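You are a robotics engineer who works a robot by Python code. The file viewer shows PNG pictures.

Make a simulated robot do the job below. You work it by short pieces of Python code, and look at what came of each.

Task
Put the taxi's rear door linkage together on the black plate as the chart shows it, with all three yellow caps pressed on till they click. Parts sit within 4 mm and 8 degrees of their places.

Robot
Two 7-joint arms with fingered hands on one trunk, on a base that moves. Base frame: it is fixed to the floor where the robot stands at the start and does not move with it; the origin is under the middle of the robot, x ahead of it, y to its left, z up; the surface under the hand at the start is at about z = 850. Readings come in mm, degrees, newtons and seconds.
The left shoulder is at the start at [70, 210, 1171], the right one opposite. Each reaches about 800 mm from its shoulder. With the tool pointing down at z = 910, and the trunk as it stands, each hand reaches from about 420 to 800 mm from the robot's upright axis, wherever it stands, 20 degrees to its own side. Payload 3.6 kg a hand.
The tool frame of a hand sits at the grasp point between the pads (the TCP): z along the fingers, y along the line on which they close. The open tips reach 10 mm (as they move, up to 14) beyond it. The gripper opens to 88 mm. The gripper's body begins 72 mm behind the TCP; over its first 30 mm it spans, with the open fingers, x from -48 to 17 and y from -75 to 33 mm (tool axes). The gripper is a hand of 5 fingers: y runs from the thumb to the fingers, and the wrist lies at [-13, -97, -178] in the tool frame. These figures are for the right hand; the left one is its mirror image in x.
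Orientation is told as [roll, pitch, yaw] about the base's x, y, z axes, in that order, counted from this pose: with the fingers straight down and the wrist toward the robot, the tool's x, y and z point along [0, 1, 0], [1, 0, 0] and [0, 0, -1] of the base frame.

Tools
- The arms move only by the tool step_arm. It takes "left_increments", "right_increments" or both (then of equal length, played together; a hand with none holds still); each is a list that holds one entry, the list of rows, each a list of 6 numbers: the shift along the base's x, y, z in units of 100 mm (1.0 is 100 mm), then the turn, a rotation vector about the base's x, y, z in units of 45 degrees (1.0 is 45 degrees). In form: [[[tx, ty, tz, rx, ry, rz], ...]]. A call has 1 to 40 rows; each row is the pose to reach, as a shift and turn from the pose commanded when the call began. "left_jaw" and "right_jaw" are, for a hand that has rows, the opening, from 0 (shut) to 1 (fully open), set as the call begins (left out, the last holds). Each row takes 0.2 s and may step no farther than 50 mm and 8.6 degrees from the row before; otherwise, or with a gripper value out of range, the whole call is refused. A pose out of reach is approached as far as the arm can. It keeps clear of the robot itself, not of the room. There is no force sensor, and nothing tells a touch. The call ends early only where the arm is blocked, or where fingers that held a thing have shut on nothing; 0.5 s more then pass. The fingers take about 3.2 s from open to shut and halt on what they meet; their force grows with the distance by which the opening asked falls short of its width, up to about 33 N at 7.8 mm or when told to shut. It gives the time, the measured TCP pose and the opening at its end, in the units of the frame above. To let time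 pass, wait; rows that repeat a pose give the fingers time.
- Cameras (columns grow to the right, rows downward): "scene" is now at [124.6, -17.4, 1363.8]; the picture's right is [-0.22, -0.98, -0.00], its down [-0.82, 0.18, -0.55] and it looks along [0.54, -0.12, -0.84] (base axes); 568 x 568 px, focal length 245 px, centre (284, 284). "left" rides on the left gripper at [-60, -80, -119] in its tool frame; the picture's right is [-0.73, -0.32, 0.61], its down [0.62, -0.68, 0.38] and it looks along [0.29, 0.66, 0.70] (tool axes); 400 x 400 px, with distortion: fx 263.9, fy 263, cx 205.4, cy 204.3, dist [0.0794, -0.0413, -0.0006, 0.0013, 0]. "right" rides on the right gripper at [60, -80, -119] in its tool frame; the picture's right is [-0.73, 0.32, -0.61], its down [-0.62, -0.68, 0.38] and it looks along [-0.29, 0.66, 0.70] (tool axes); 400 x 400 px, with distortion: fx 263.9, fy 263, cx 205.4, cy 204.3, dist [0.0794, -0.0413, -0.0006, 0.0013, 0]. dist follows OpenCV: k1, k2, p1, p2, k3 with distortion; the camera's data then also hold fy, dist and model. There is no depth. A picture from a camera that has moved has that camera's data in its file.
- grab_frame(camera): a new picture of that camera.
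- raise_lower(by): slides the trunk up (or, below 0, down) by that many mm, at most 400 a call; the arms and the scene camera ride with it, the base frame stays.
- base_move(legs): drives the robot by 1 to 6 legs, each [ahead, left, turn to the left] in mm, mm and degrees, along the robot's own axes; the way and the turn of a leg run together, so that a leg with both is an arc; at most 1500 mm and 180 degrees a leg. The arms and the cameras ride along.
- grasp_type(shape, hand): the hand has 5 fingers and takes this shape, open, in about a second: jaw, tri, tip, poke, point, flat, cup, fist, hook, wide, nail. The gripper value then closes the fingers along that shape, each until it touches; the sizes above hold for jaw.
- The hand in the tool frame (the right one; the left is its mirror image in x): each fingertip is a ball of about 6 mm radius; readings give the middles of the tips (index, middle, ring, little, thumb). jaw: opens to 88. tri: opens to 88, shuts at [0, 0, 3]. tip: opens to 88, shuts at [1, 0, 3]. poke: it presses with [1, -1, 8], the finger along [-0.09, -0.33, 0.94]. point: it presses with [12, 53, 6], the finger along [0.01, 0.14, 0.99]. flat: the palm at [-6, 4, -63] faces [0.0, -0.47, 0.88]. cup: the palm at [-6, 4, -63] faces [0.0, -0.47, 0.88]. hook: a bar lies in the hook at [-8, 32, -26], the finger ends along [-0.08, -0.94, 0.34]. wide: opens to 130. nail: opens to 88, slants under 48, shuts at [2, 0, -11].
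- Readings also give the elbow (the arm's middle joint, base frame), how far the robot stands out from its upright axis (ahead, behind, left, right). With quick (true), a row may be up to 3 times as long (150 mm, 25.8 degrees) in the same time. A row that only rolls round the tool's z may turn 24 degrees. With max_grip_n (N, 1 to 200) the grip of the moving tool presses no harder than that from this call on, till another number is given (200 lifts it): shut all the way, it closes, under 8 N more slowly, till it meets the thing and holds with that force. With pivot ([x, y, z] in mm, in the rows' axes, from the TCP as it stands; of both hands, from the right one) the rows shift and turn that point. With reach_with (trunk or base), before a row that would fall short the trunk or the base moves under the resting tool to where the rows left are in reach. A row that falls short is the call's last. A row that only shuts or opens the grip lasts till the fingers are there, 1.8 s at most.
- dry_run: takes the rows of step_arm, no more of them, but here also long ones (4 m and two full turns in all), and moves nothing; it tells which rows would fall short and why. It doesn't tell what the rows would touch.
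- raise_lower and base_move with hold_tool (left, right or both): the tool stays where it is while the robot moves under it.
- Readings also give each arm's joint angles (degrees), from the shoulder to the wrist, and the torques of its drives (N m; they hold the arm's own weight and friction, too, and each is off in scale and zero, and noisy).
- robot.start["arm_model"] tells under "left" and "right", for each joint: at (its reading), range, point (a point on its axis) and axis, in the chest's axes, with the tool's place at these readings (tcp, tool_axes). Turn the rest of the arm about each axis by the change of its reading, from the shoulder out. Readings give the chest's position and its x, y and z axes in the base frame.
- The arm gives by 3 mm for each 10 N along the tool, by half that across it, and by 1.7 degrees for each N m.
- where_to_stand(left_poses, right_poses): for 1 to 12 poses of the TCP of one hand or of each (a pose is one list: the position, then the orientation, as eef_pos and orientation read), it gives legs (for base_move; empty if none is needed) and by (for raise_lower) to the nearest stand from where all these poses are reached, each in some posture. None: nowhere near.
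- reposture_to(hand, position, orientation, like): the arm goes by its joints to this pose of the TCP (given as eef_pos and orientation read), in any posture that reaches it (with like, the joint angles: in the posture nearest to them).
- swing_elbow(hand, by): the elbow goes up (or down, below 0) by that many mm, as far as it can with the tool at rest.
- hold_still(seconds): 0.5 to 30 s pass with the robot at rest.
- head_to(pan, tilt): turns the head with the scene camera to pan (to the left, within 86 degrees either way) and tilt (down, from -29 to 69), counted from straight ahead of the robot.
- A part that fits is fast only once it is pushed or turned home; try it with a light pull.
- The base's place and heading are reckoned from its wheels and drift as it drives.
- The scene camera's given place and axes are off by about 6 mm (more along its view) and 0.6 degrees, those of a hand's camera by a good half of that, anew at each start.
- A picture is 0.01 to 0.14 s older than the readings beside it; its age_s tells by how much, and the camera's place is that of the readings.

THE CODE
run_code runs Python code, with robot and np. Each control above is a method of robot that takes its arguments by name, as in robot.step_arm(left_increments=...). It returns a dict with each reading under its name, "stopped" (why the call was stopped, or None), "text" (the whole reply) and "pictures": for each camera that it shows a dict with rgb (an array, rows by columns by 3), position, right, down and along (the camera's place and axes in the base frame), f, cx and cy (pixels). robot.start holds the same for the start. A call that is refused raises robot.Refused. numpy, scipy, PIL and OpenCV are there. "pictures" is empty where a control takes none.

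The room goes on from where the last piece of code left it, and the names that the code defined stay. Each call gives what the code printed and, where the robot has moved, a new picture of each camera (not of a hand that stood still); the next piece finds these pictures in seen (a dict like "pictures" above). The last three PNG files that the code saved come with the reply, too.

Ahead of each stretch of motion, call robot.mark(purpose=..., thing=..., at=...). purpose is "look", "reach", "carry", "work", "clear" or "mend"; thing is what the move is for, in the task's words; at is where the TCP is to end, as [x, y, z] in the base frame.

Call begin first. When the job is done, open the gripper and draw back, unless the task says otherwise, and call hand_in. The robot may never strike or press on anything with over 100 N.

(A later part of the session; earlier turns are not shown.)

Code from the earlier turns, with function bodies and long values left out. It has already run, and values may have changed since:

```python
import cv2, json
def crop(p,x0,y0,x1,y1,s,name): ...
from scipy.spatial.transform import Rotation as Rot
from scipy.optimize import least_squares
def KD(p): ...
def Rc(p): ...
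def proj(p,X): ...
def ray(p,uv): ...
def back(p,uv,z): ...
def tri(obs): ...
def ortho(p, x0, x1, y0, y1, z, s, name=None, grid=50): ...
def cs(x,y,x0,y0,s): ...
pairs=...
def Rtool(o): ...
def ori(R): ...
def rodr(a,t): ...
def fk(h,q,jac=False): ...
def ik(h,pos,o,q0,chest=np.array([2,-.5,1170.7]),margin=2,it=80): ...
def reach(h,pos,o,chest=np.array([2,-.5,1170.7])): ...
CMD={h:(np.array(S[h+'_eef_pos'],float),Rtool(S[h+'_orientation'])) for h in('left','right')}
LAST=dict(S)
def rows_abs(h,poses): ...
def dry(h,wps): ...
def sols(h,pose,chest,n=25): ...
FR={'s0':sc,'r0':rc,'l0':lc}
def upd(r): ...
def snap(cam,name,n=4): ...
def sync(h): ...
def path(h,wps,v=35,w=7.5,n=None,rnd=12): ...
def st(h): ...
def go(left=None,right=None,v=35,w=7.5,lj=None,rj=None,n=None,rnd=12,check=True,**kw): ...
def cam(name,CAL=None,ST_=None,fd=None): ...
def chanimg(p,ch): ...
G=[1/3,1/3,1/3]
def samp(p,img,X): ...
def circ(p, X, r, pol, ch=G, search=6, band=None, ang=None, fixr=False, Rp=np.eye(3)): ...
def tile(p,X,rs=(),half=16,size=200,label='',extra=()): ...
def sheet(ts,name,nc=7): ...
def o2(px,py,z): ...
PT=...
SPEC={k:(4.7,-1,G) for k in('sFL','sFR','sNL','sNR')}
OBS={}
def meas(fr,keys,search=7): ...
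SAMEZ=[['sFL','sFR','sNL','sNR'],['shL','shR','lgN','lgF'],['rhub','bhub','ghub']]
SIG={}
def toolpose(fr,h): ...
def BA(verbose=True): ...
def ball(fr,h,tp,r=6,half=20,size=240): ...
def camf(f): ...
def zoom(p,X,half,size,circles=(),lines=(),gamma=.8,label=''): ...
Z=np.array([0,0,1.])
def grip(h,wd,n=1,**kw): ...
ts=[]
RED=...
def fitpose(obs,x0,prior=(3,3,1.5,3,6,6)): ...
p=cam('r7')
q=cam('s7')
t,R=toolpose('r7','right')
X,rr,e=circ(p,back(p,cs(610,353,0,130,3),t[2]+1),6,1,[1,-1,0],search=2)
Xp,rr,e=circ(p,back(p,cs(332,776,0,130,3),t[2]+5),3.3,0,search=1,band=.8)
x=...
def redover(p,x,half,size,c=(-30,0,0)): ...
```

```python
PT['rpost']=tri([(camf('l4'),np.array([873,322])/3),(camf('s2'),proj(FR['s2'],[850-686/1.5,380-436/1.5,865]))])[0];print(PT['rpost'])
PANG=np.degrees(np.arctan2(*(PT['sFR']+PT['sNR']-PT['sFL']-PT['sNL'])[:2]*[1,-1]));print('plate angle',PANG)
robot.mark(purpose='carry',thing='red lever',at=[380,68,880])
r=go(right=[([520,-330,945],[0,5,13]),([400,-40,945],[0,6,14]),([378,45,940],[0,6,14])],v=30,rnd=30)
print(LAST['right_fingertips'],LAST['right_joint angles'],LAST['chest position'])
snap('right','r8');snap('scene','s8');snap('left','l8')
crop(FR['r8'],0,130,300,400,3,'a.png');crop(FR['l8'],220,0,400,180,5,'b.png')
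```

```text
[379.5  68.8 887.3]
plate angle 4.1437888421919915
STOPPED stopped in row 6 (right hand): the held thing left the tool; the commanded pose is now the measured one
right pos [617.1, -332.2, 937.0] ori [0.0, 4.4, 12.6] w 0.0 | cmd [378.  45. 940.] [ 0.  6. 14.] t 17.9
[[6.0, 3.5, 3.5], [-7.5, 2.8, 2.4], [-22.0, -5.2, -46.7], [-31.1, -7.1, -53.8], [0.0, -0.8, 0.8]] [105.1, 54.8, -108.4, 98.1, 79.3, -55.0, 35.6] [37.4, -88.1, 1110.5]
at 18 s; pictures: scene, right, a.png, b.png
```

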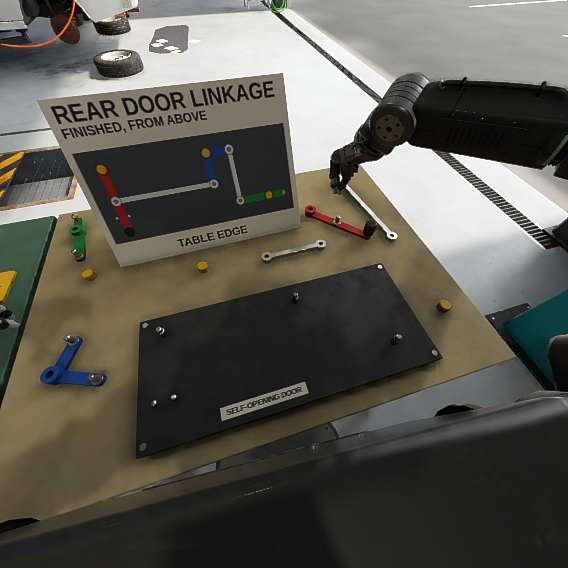

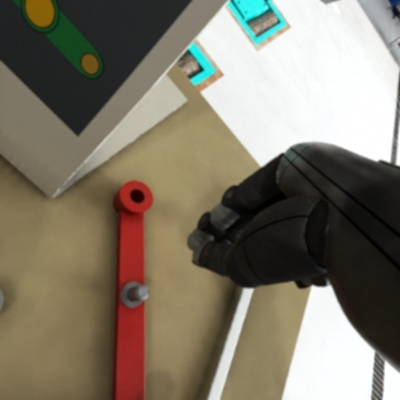

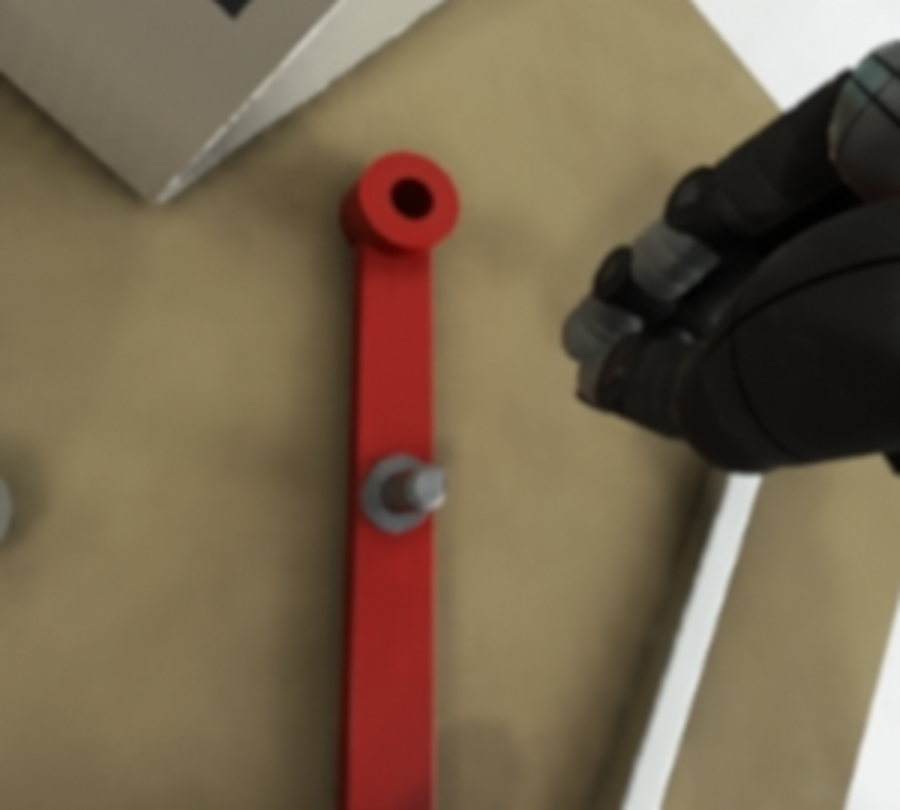

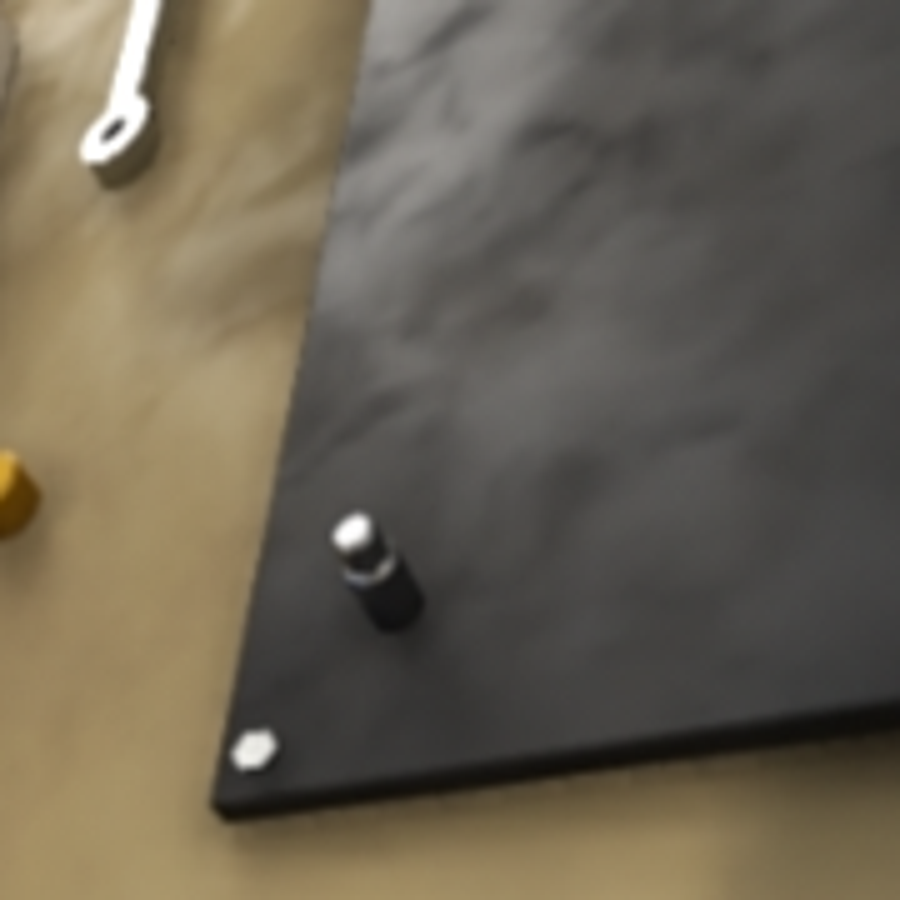

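```python
sync('right')
def balls(fr,h,tps,X,half,size,r=6,**kw):
    p=cam(fr);t,R=toolpose(fr,h); im=zoom(p,X,half,size,gamma=.6,label=fr,**kw)
    for tp in tps:
        C=t+R@np.array(tp);d=C-p['position'];d/=np.linalg.norm(d);a=np.cross(d,[0,0,1]);a/=np.linalg.norm(a);b=np.cross(d,a);th=np.linspace(0,6.28,30)
        q=(proj(p,C+r*(np.outer(np.cos(th),a)+np.outer(np.sin(th),b)))-proj(p,X))*size/2/half+size/2-.5
        for u in q: cv2.circle(im,tuple(int(round(v*16)) for v in u),14,(0,255,0),-1,cv2.LINE_AA,4)
    return im
tp={'r5':[[7.9,26.8,3.1],[-6.6,27,3.1],[-.5,-27.2,2.6]],'r6':[[8.5,17.2,3.2],[-9.2,13.8,3.1],[-.2,-15.4,2.4]],'r7':[[7.5,15.9,2.9],[-9.2,13.8,3.1],[-.2,-15.4,2.4]],'r8':[[6,3.5,3.5],[-7.5,2.8,2.4],[0,-.8,.8]]}
sheet([balls(f,'right',v,toolpose(f,'right')[0],55,600) for f,v in tp.items()],'a.png',2)
p=cam('r8');H,rr,e=circ(p,back(p,cs(412,197,0,130,3),869),6,1,[1,0,0],search=2);print(H,rr)
Xp=back(p,cs(430,485,0,130,3),877.5);print(Xp,np.degrees(np.arctan2(*(H-Xp)[1::-1])))
x=np.r_[H,0,0,np.degrees(np.arctan2(*(H-Xp)[1::-1]))]
R=Rot.from_euler('xyz',x[3:],degrees=True).as_matrix();W=lambda m:x[:3]+R@np.array(m,float)
sheet([zoom(p,W([-40,0,-5]),75,1100,[(H,14),(H-16*Z,14),(W([-76,0,-8]),9)],[(W([-12,s,z]),W([-120,s,z])) for s,z in((-9,-9),(9,-9),(9,-16))],gamma=.6)],'b.png')
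ortho(cam('s8'),450,850,-520,-100,860,2.5,'c.png')
```

```text
[ 648.5 -282.5  869. ] 5.9172275731423465
[ 597.1 -337.5  877.5] 46.978555975538896
at 18 s; pictures: a.png, b.png, c.png
```

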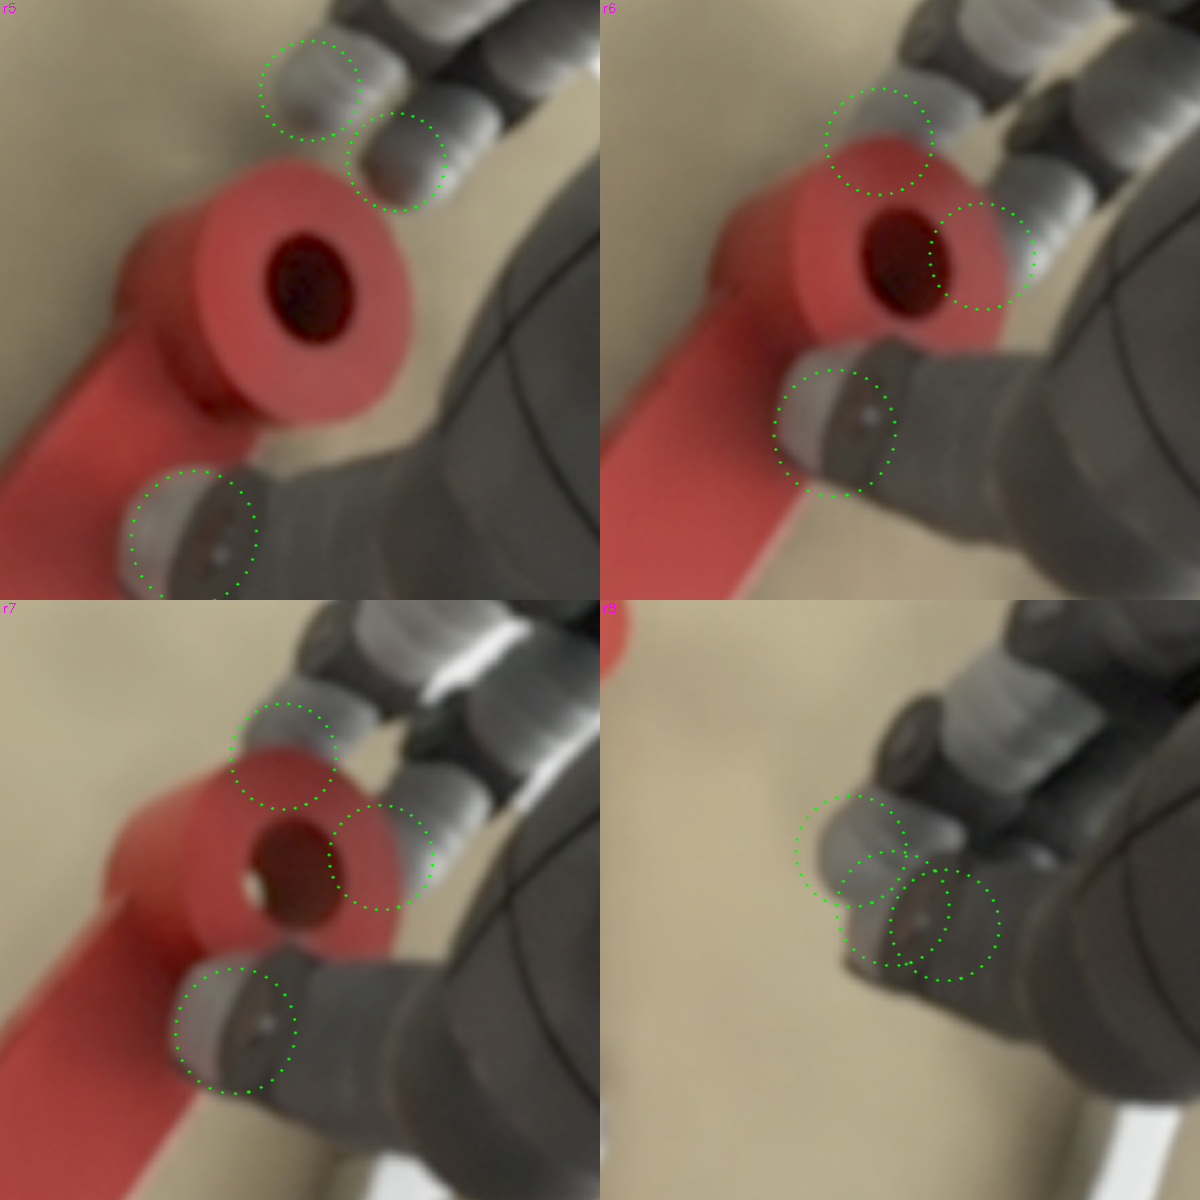

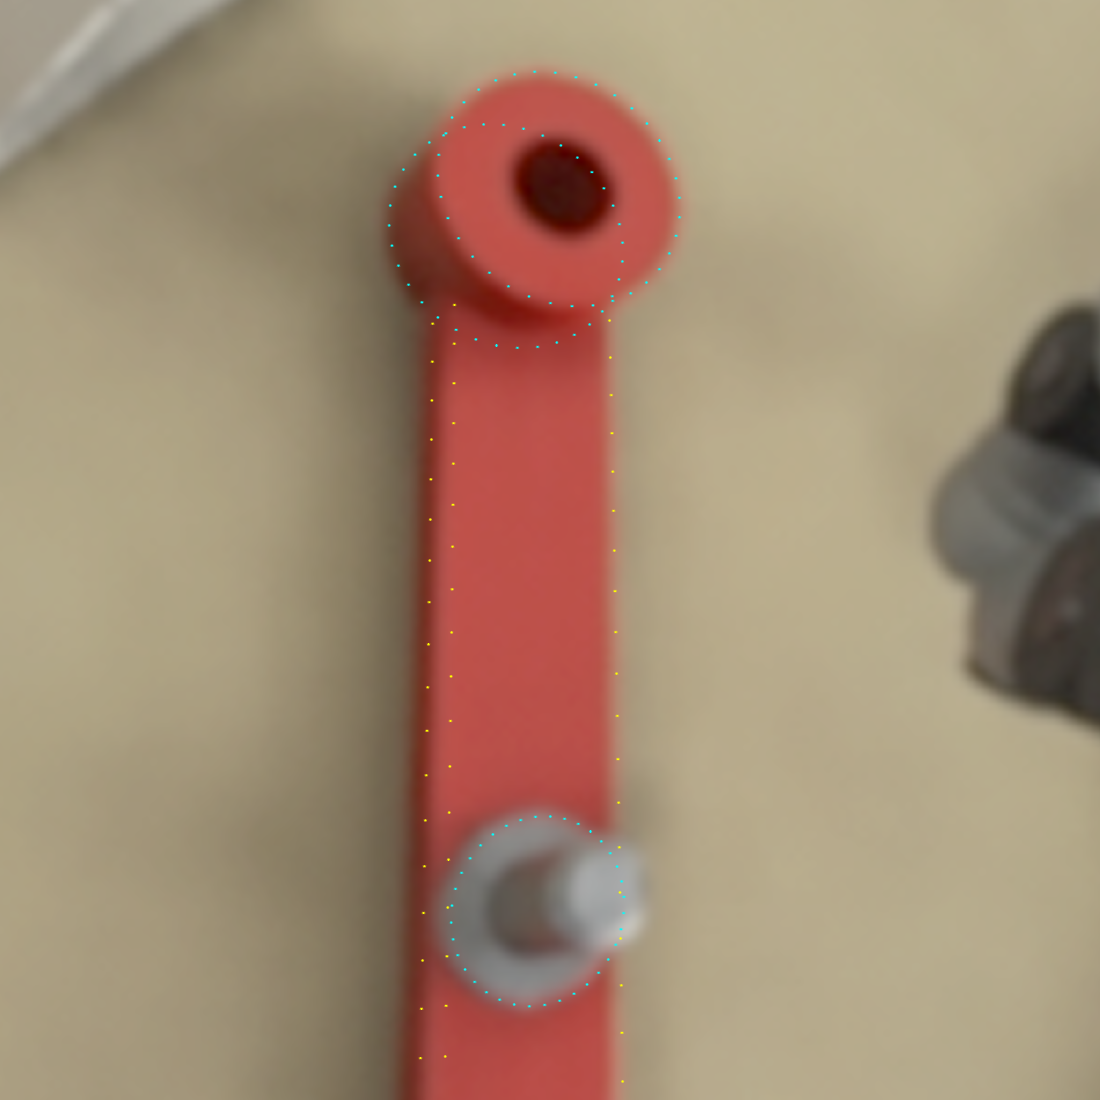

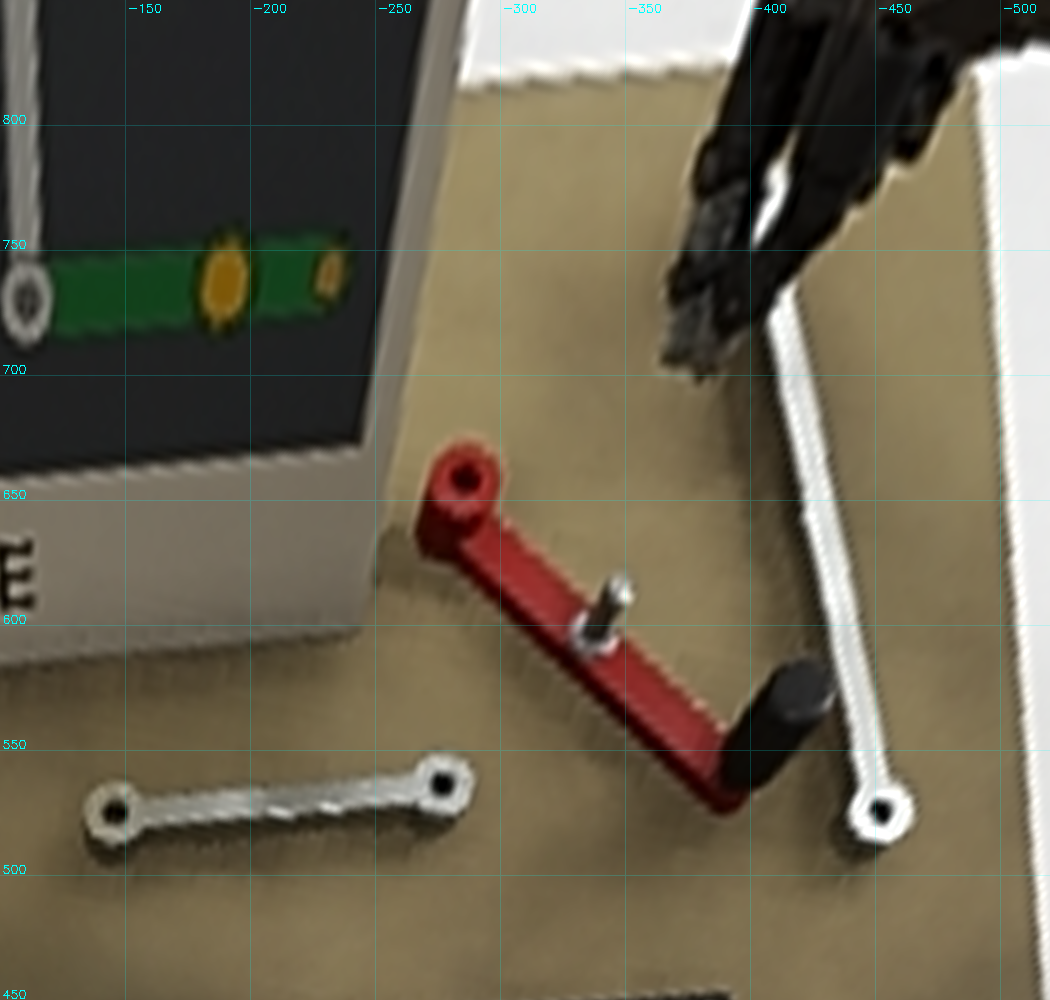

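```python
def go(left=None,right=None,v=35,w=7.5,lj=None,rj=None,n=None,rnd=12,check=True,**kw):
    W={h:x for h,x in(('left',left),('right',right)) if x}
    N=n or max(len(path(h,x,v,w)) for h,x in W.items())
    PS={h:path(h,x,v,w,N,rnd) for h,x in W.items()}
    a={h+'_increments':[rows_abs(h,ps)] for h,ps in PS.items()}
    if check:
        t=robot.dry_run(**a)['text']
        if 'fall short' in t: print('NOT MOVED:',t); raise RuntimeError('short')
    if lj is not None:a['left_jaw']=lj/88
    if rj is not None:a['right_jaw']=rj/88
    r=upd(robot.step_arm(**a,**kw))
    for h,ps in PS.items():
        CMD[h]=ps[-1]
        if r['stopped']: sync(h)
        st(h); print('   tips',np.array(LAST[h+'_fingertips'])[[0,1,2,4]].tolist(),'tq',LAST[h+'_joint torques'])
    return r
p=camf('l4')
PT['bpinL']=back(p,np.array([996,611])/3,877.5);PT['bpinS']=back(p,np.array([718,751])/3,877.5)
for k in('bpinL','bpinS'):
    d=PT[k]-PT['bhub'];print(k,PT[k],np.hypot(*d[:2]),np.degrees(np.arctan2(d[1],d[0])))
dry('left',[([345,247,900],[0,-4,-63]),([345,247,866],[0,-4,-63]),([345,247,925],[0,-4,-63]),([440,70,925],[0,-4,-95]),([398,-190,925],[0,-4,-131]),([398,-190,875],[0,-4,-131])])
robot.mark(purpose='reach',thing='blue bell crank',at=[345.6,247.2,866])
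upd(robot.grasp_type(shape='tri',hand='left'))
r=go(left=[([346.5,248,897],[0,-4,-63])],lj=42,v=20)
snap('left','l9');crop(FR['l9'],100,100,400,400,3,'a.png')
ts=meas('l9',['bhub']);print(back(cam('l9'),OBS['l9','bhub'],869))
```

```text
bpinL [324.5 174.  877.5] 76.26677076541885 -106.0781077001176
bpinS [402.7 228.6 877.5] 60.07505582057366 -18.10554832002594
every row is in reach
left pos [345.6, 246.5, 896.9] ori [-0.1, -3.7, -63.2] w 40.6 | cmd [346.5 248.  897. ] [ -0.  -4. -63.] t 20.7
   tips [[-7.2, 25.2, 2.8], [7.0, 26.6, 2.5], [21.1, -6.4, -47.0], [0.4, -26.0, 2.4]] tq [1.85, -2.86, 4.8, -0.08, 0.39, 0.23, 0.02]
[346.3 249.6 869. ]
at 21 s; pictures: scene, left, a.png
```

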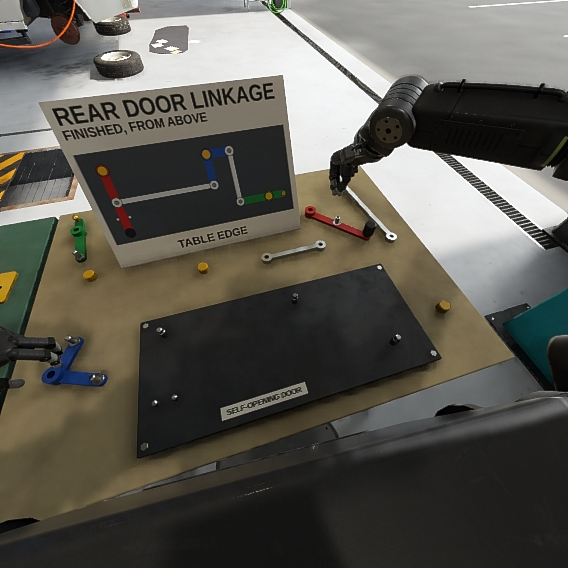

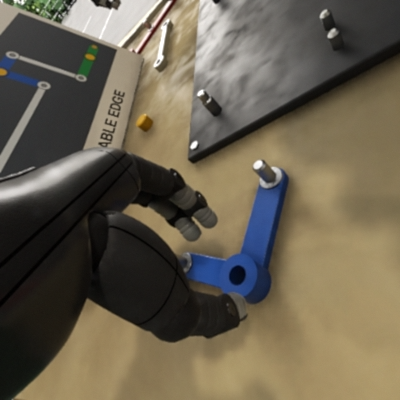

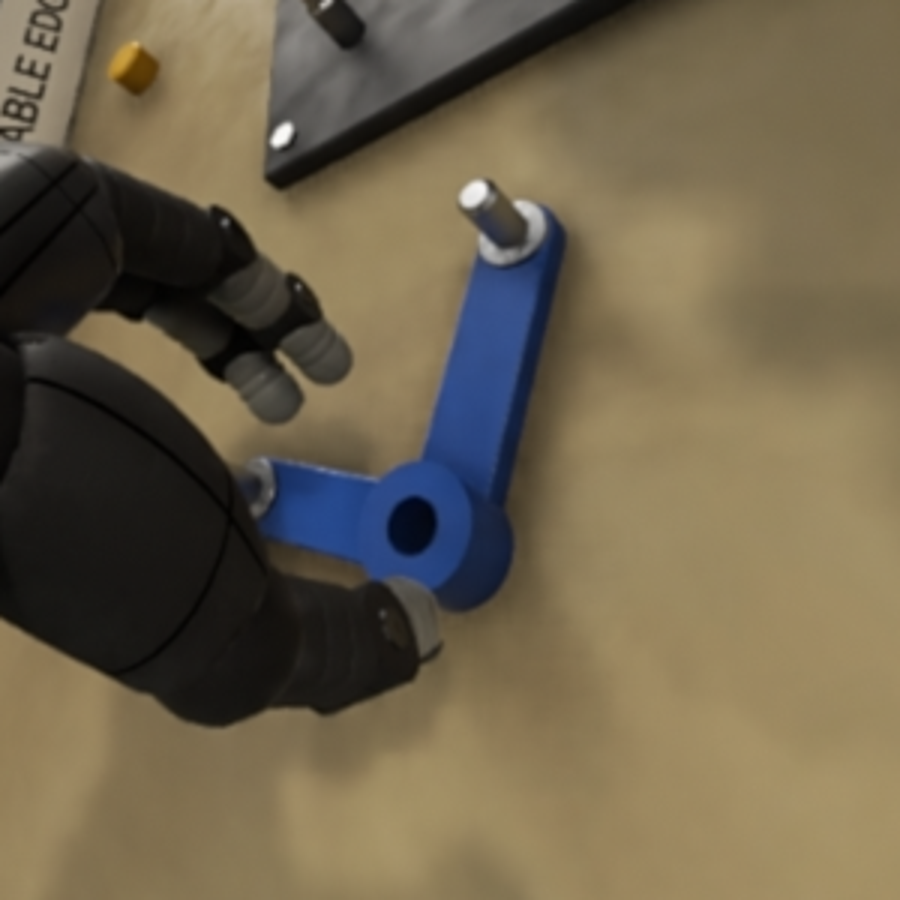

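```python
snap('scene','s9')
PT['rhub2']=np.array([648.5,-282.5,869]);SPEC['rhub2']=SPEC['rhub'];SAMEZ[2].append('rhub2')
SPEC['bpinL']=(3.5,-1,G);SPEC['bpinS']=(3.5,-1,G);SPEC['rpost']=(3.5,-1,G)
ts=meas('l9',['sFL','bhub','bpinL'],10)+meas('l4',['bpinL','rpost'],2)+meas('r8',['rhub2'])+meas('s9',['sFL','sFR','sNL','sNR','shL','shR','lgN','rhub2','ghub'])+meas('s8',['sFL','sFR','sNL','sNR','shL','shR','lgN','rhub2','ghub','bhub'])
sheet(ts,'a.png',9)
del OBS['l4','rpost']
SIG['bpinL']=.5
BA()
ts=[]
for f in('l4','l9'):
    p=camf(f);H=PT['bhub'];print(circ(p,H,6,1,[0,0,1],search=0));ts.append(zoom(p,H-8*Z,40,600,[(H,14),(H,6),(H-16*Z,14)]))
sheet(ts,'b.png')
```

```text
l4 [0.06, 0.3, 0.16, 0.01, 0.06, -0.01] {}
l9 [-0.1, -0.33, -0.1, -0.02, -0.04, 0.01] {}
r0 [0.07, -0.11, 0.04, 0.01, -0.08, 0.01] {}
r1 [-0.1, 0.24, 0.03, -0.01, 0.12, -0.07] {}
r2 [-0.02, -0.17, -0.1, 0.07, -0.02, 0.06] {}
r3 [0.1, 0.24, 0.1, -0.13, 0.02, 0.0] {}
r4 [-0.14, -0.2, 0.1, 0.04, -0.02, 0.01] {'rpin': [-0.3, 0.8]}
r5 [0.06, -0.08, -0.14, 0.01, -0.0, -0.01] {}
r8 [0.01, -0.03, 0.01, 0.0, -0.01, 0.0] {}
s0 [-0.07, 0.11, 0.04, 0.02, 0.03, 0.0] {}
s1 [-0.01, 0.02, 0.03, -0.01, 0.02, 0.01] {}
s2 [0.14, -0.01, -0.18, 0.01, 0.01, 0.01] {}
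s4 [-0.02, -0.04, -0.03, 0.01, 0.0, -0.0] {}
s8 [-0.02, 0.03, -0.02, -0.0, 0.01, 0.01] {}
s9 [0.03, 0.03, 0.05, 0.01, 0.02, 0.0] {}
tip r4 right [-0.6 -0.8]
tip r4 right [-1.  -0.7]
tip r3 right [-0.4 -0.1]
tip r3 right [-1.2 -0.7]
tip l4 left [-1.5 -0.4]
tip l4 left [1.4 0.5]
tip l4 left [1.4 0.7]
tip s4 right [-0.1 -0.1]
tip s4 right [ 0.1 -0.1]
tip s3 right [ 1.  -0.1]
tip s3 right [ 0.6 -0.1]
cost 41.18516381678424 396 162
scene [-0.43, -1.59, 20.76, 0.28, -0.11, 0.28, 0.14] [1.48, 1.15, 2.41, 0.11, 0.12, 0.07, 0.44]
left [-1.53, -1.32, 4.34, -0.04, 0.24, -0.02, -0.27] [0.89, 0.83, 2.05, 0.16, 0.19, 0.17, 0.46]
right [-1.04, -0.81, 0.72, 0.08, 0.33, 0.27, -0.08] [0.57, 0.52, 1.85, 0.1, 0.1, 0.11, 0.33]
{0: [0.68, 0.78, -0.02], 1: [0.0, 0.0, 0.0]}
sFL [408.  104.3 862.6] [1.  0.8 1.1]
sFR [ 442.6 -381.8  862.5] [1.2 0.8 1.1]
sNL [212.2  90.7 862.5] [1.1 1.  1.1]
sNR [ 246.4 -395.7  862.6] [1.2 1.1 1.1]
shL [ 524.6 -146.2  861.5] [1.2 0.7 1.1]
shR [ 535.6 -276.2  861.5] [1.2 0.7 1.1]
lgN [ 524.8 -450.5  861.5] [1.3 0.9 1.1]
lgF [ 770.6 -402.   861.5] [1.5 0.7 1.1]
rhub [ 759.1 -333.5  867. ] [1.3 0.6 1.1]
bhub [348.6 247.7 867. ] [1.  0.8 1.1]
ghub [699.  285.9 867.1] [1.4 1.2 1.1]
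tc [ 848.6 -499.6  848.5] [2.1 1.5 1.8]
foot [ 796.1 -230.7  851.8] [2.5 1.2 2.9]
rpin [ 682.9 -335.7  877. ] [1.3 0.7 1.4]
bpinL [326.6 175.6 877.1] [1.2 1.2 1.6]
rhub2 [ 650.5 -283.1  867.1] [1.2 0.6 1.1]
(array([348.6, 247.4, 867. ]), np.float64(6.080871075491167), np.float64(0.05285235591942379))
(array([348.6, 247.8, 867. ]), np.float64(6.151130348589685), np.float64(0.04144267440118332))
at 21 s; pictures: a.png, b.png
```

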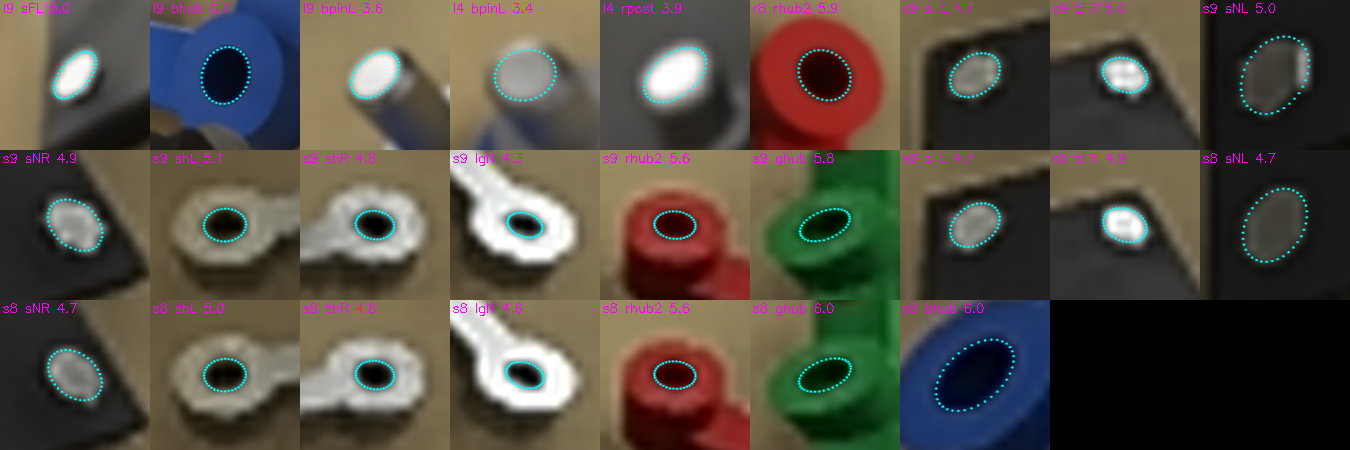

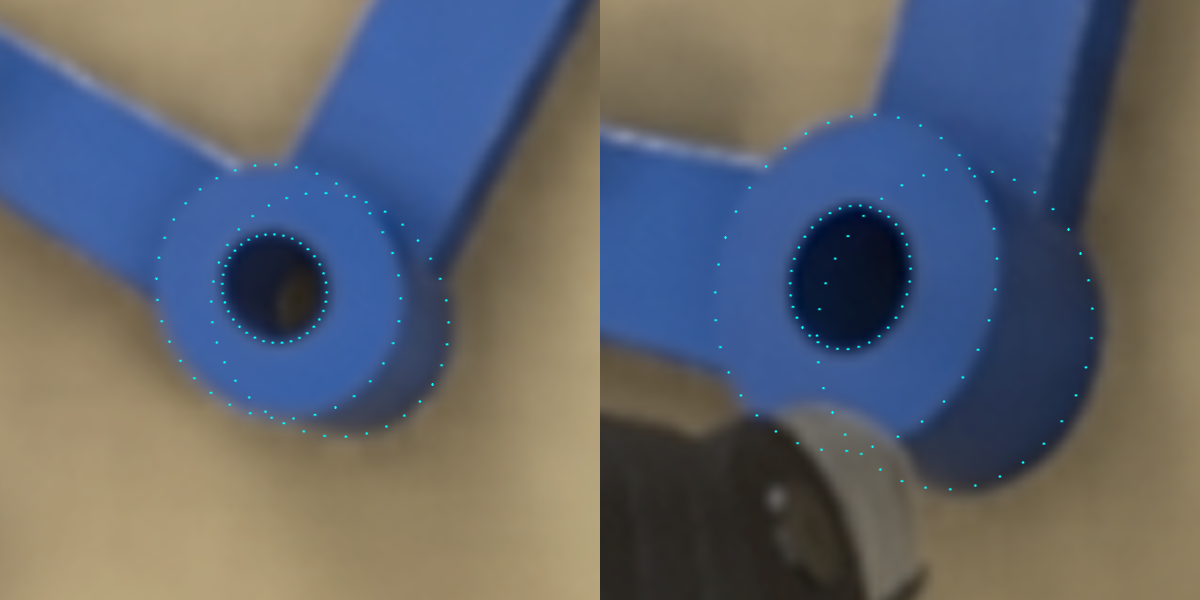

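```python
CMD['left']=(CMD['left'][0]+[-1.2,-1.4,-.3],CMD['left'][1])
r=go(left=[([348.6,247.7,862.5],[0,-4,-63])],v=12)
snap('left','l10')
ts=meas('l10',['bhub']);print(back(cam('l10'),OBS['l10','bhub'],867))
sheet([balls('l10','left',np.array(LAST['left_fingertips'])[[0,1,4]],PT['bhub'],70,900)],'a.png')
```

```text
left pos [348.0, 248.8, 862.1] ori [-0.1, -3.7, -63.2] w 42.1 | cmd [348.6 247.7 862.5] [  0.  -4. -63.] t 22.9
   tips [[-7.3, 27.2, 3.3], [6.8, 27.7, 3.3], [21.1, -6.4, -47.0], [0.5, -27.9, 2.0]] tq [1.46, -1.79, 4.59, 0.3, -0.04, 0.16, -0.1]
[349.7 247.8 867. ]
at 23 s; pictures: scene, left, a.png
```

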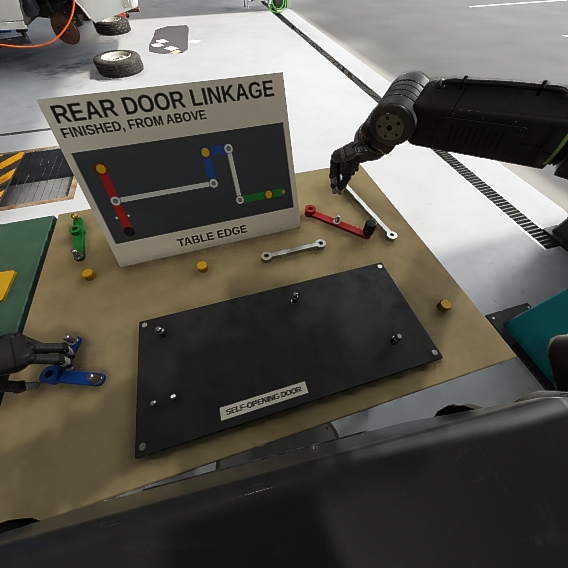

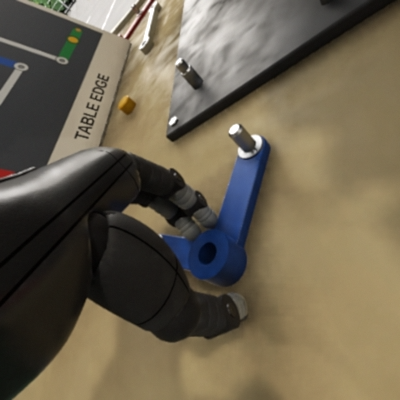

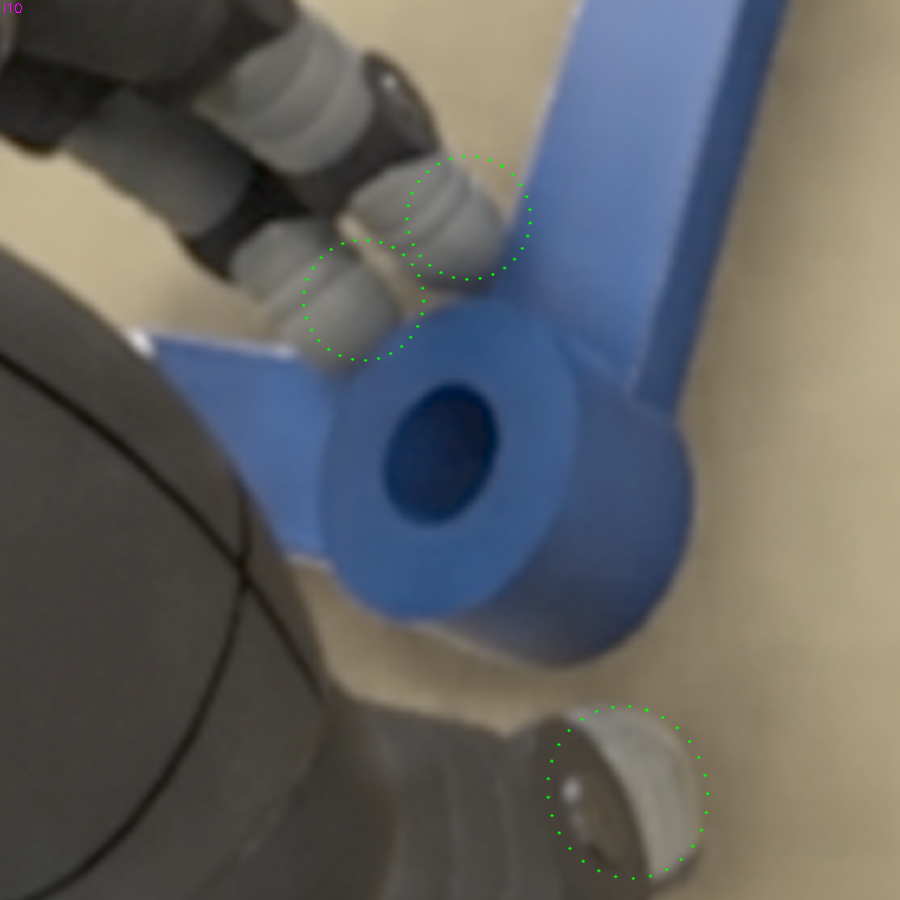

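```python
ts=meas('l10',['sFL','bhub','bpinL'],4)
PT['rpost']=back(cam('l4'),np.array([873,322])/3,886);SIG['rpost']=.5
ts+=meas('l10',['rpost'],6)+meas('l9',['rpost'],6)+meas('l4',['rpost'],2)
sheet(ts,'a.png')
for f in('l9','l10','l4'): del OBS[f,'rpost']
BA(False)
p=camf('l10');H=PT['bhub'];d=PT['bpinL']-H;a=np.arctan2(d[1],d[0]);print(np.degrees(a),np.hypot(*d[:2]));R=rodr([0,0,1],a);W=lambda m:H+R@np.array(m,float)
sheet([zoom(p,W([30,0,-8]),95,1000,[(H,14),(H,6),(H-17*Z,14),(W([76,0,-8]),9),(W([76,0,9]),4.5)],[(W([10,s,z]),W([76,s,z])) for s,z in((-10,-10),(10,-10),(-10,-17))]),zoom(p,PT['rpost']-12*Z,25,1000,[(PT['rpost'],4),(PT['rpost']-10*Z,5.5),(PT['rpost']-26*Z,5.5)])],'b.png')
```

```text
cost 43.26697422581161 408 168
scene [-0.72, -1.78, 20.99, 0.27, -0.13, 0.25, 0.15] [1.46, 1.14, 2.41, 0.11, 0.12, 0.07, 0.44]
left [-1.28, -1.17, 5.01, -0.09, 0.32, -0.11, -0.28] [0.85, 0.78, 1.97, 0.15, 0.17, 0.16, 0.44]
right [-0.96, -0.84, 0.79, 0.08, 0.34, 0.24, -0.05] [0.57, 0.52, 1.82, 0.1, 0.09, 0.11, 0.33]
{0: [0.74, 0.81, -0.02], 1: [0.0, 0.0, 0.0]}
sFL [408.5 104.4 862.5] [1.  0.7 1. ]
sFR [ 442.7 -381.7  862.5] [1.2 0.8 1. ]
sNL [212.7  90.9 862.5] [1. 1. 1.]
sNR [ 246.6 -395.4  862.5] [1.2 1.1 1. ]
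shL [ 524.9 -146.1  861.5] [1.1 0.7 1.1]
shR [ 535.8 -276.1  861.5] [1.2 0.7 1.1]
lgN [ 524.9 -450.4  861.5] [1.3 0.8 1.1]
lgF [ 770.6 -402.   861.6] [1.4 0.7 1.1]
rhub [ 759.1 -333.5  867.1] [1.2 0.6 1. ]
bhub [349.1 247.7 867.1] [1.  0.8 1. ]
ghub [699.4 285.7 867.1] [1.3 1.2 1. ]
tc [ 848.6 -499.6  848.4] [2.1 1.5 1.8]
foot [ 796.2 -230.7  851.9] [2.5 1.2 2.8]
rpin [ 683.  -335.7  877. ] [1.3 0.7 1.4]
bpinL [327.1 175.7 877.1] [1.1 1.  1.2]
rhub2 [ 650.6 -283.1  867.1] [1.2 0.6 1. ]
-107.017939093476 75.2408715712046
at 23 s; pictures: a.png, b.png
```

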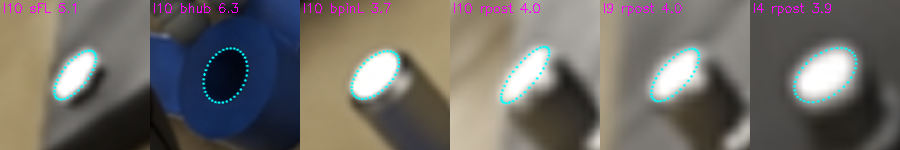

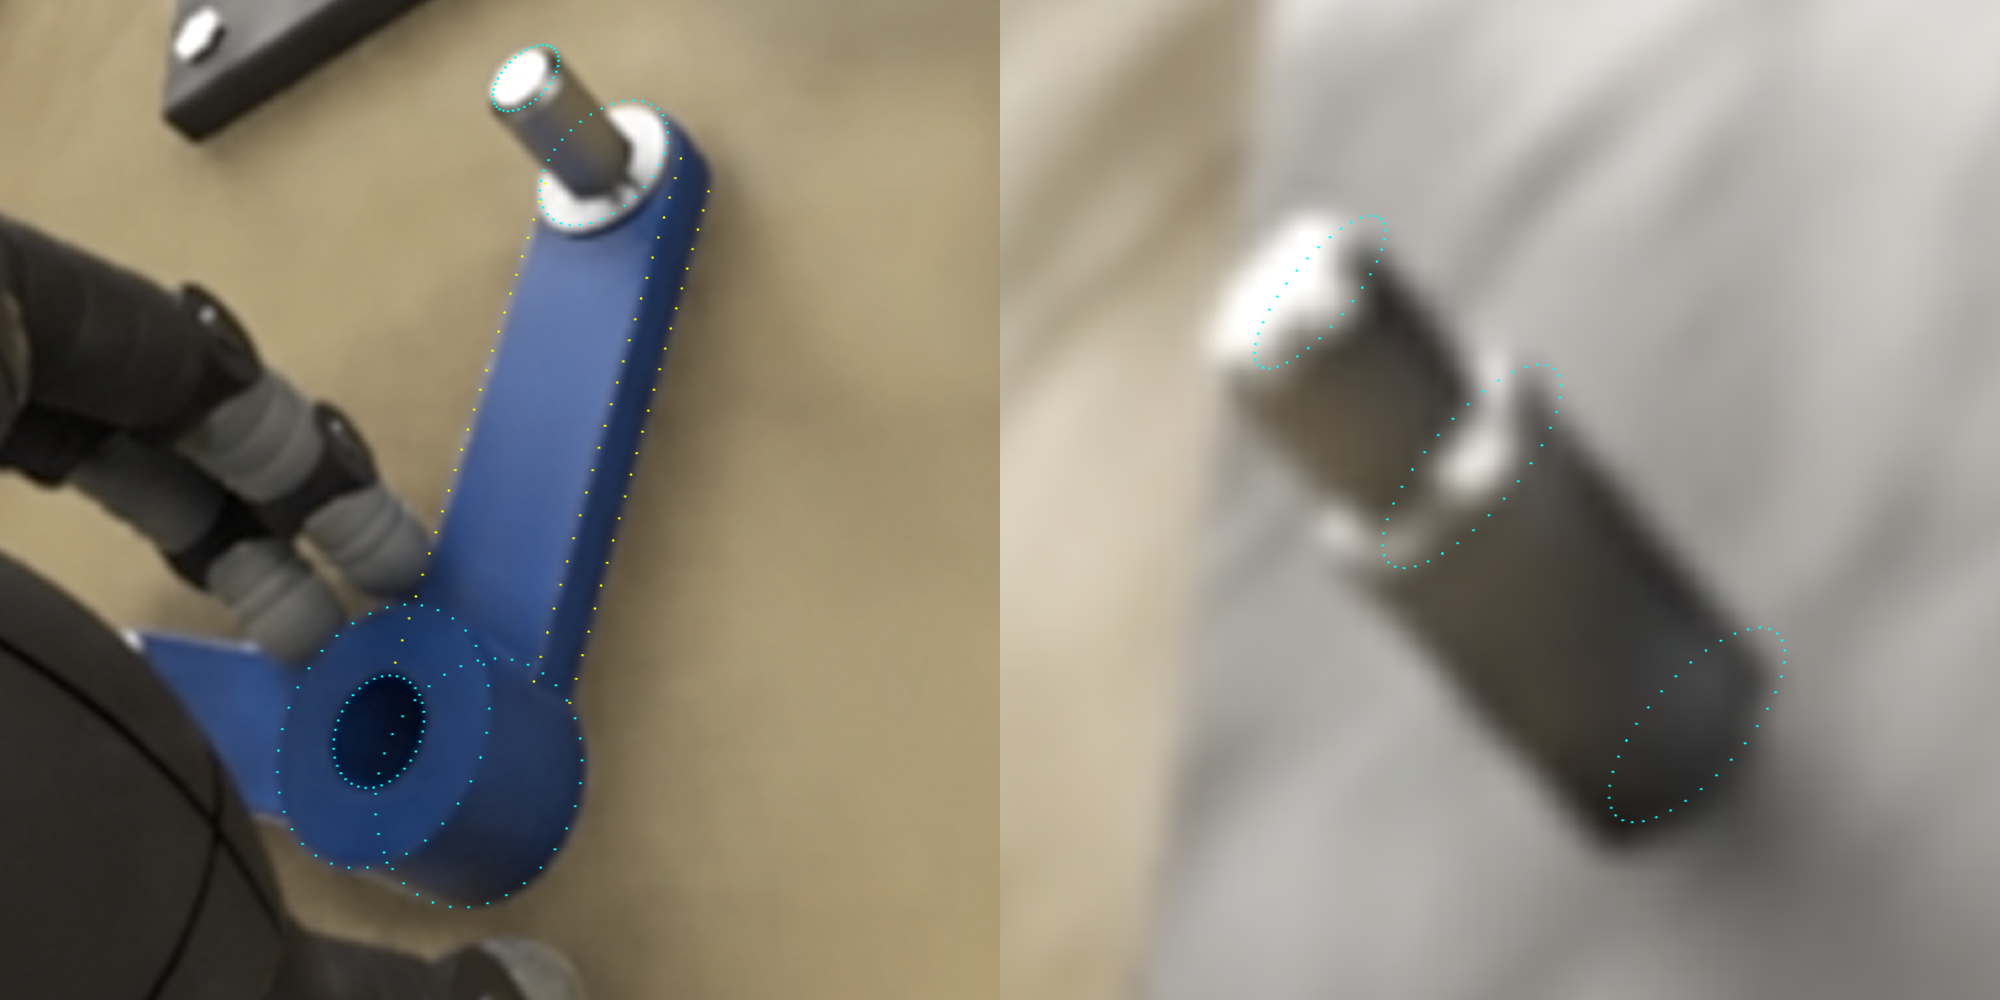

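```python
def nudge(h,d,rv=(0,0,0),**kw):
    p,R=CMD[h]; return go(**{h:[(p+np.array(d,float),Rot.from_rotvec(np.radians(rv)).as_matrix()@R)]},**kw)
nudge('left',[1,-1,1.1],lj=0,n=1,max_grip_n=12)
print(LAST['time_s'])
snap('left','l11')
ts=meas('l11',['bhub','bpinL']);print(back(cam('l11'),OBS.pop(('l11','bhub')),867.1),back(cam('l11'),OBS.pop(('l11','bpinL')),877.1))
sheet([balls('l11','left',np.array(LAST['left_fingertips'])[[0,1,4]],PT['bhub'],70,900)],'a.png')
```

```text
left pos [350.0, 246.8, 863.1] ori [-0.1, -3.6, -63.0] w 36.5 | cmd [349.6 246.7 863.6] [  0.  -4. -63.] t 23.7
   tips [[-7.3, 27.2, 3.3], [7.2, 26.9, 3.3], [21.1, -6.4, -47.0], [0.1, -21.0, 1.8]] tq [1.31, -1.73, 5.17, 0.65, 0.27, 0.34, 0.0]
23.7
[350.2 247.9 867.1] [328.2 174.9 877.1]
at 24 s; pictures: scene, left, a.png
```

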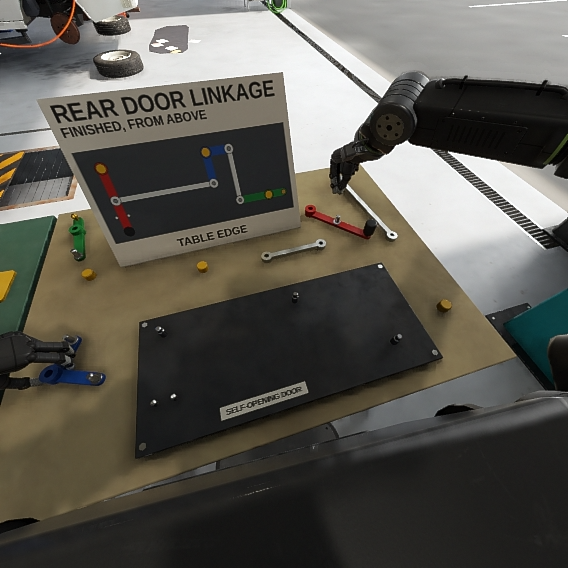

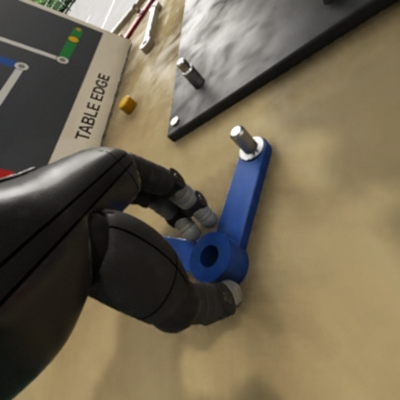

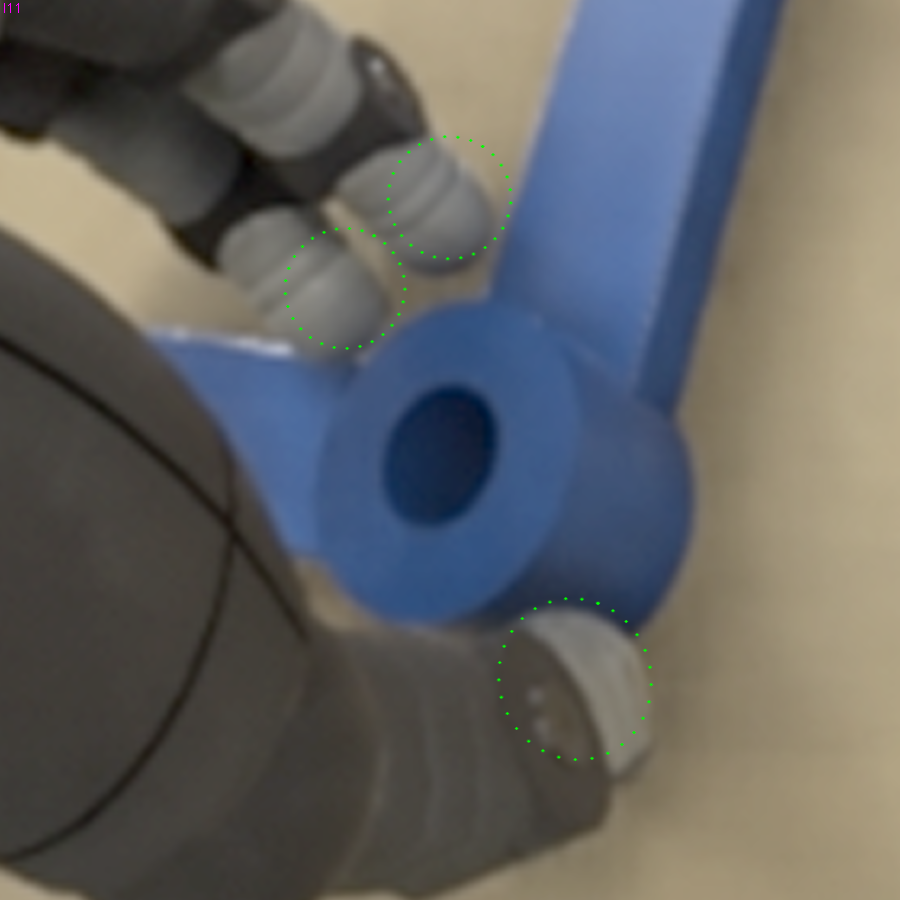

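```python
grip('left',0,max_grip_n=12)
snap('left','l12')
ts=meas('l12',['bhub','bpinL']);print(back(cam('l12'),OBS.pop(('l12','bhub')),867.1),back(cam('l12'),OBS.pop(('l12','bpinL')),877.1))
sheet([balls('l12','left',np.array(LAST['left_fingertips'])[[0,1,4]],PT['bhub'],70,900)],'a.png')
```

```text
left pos [349.6, 247.3, 862.7] ori [-0.1, -3.8, -63.3] w 30.3 | cmd [349.6 246.7 863.6] [  0.  -4. -63.] t 24.5
[[-5.8, 21.7, 3.4], [7.2, 25.1, 3.7], [20.8, -5.8, -50.2], [30.2, -7.5, -54.5], [0.2, -17.3, 1.8]] [1.99, -1.89, 4.84, 0.49, 0.11, 0.19, -0.01]
[349.5 248.  867.1] [329.8 175.5 877.1]
at 24 s; pictures: scene, left, a.png
```

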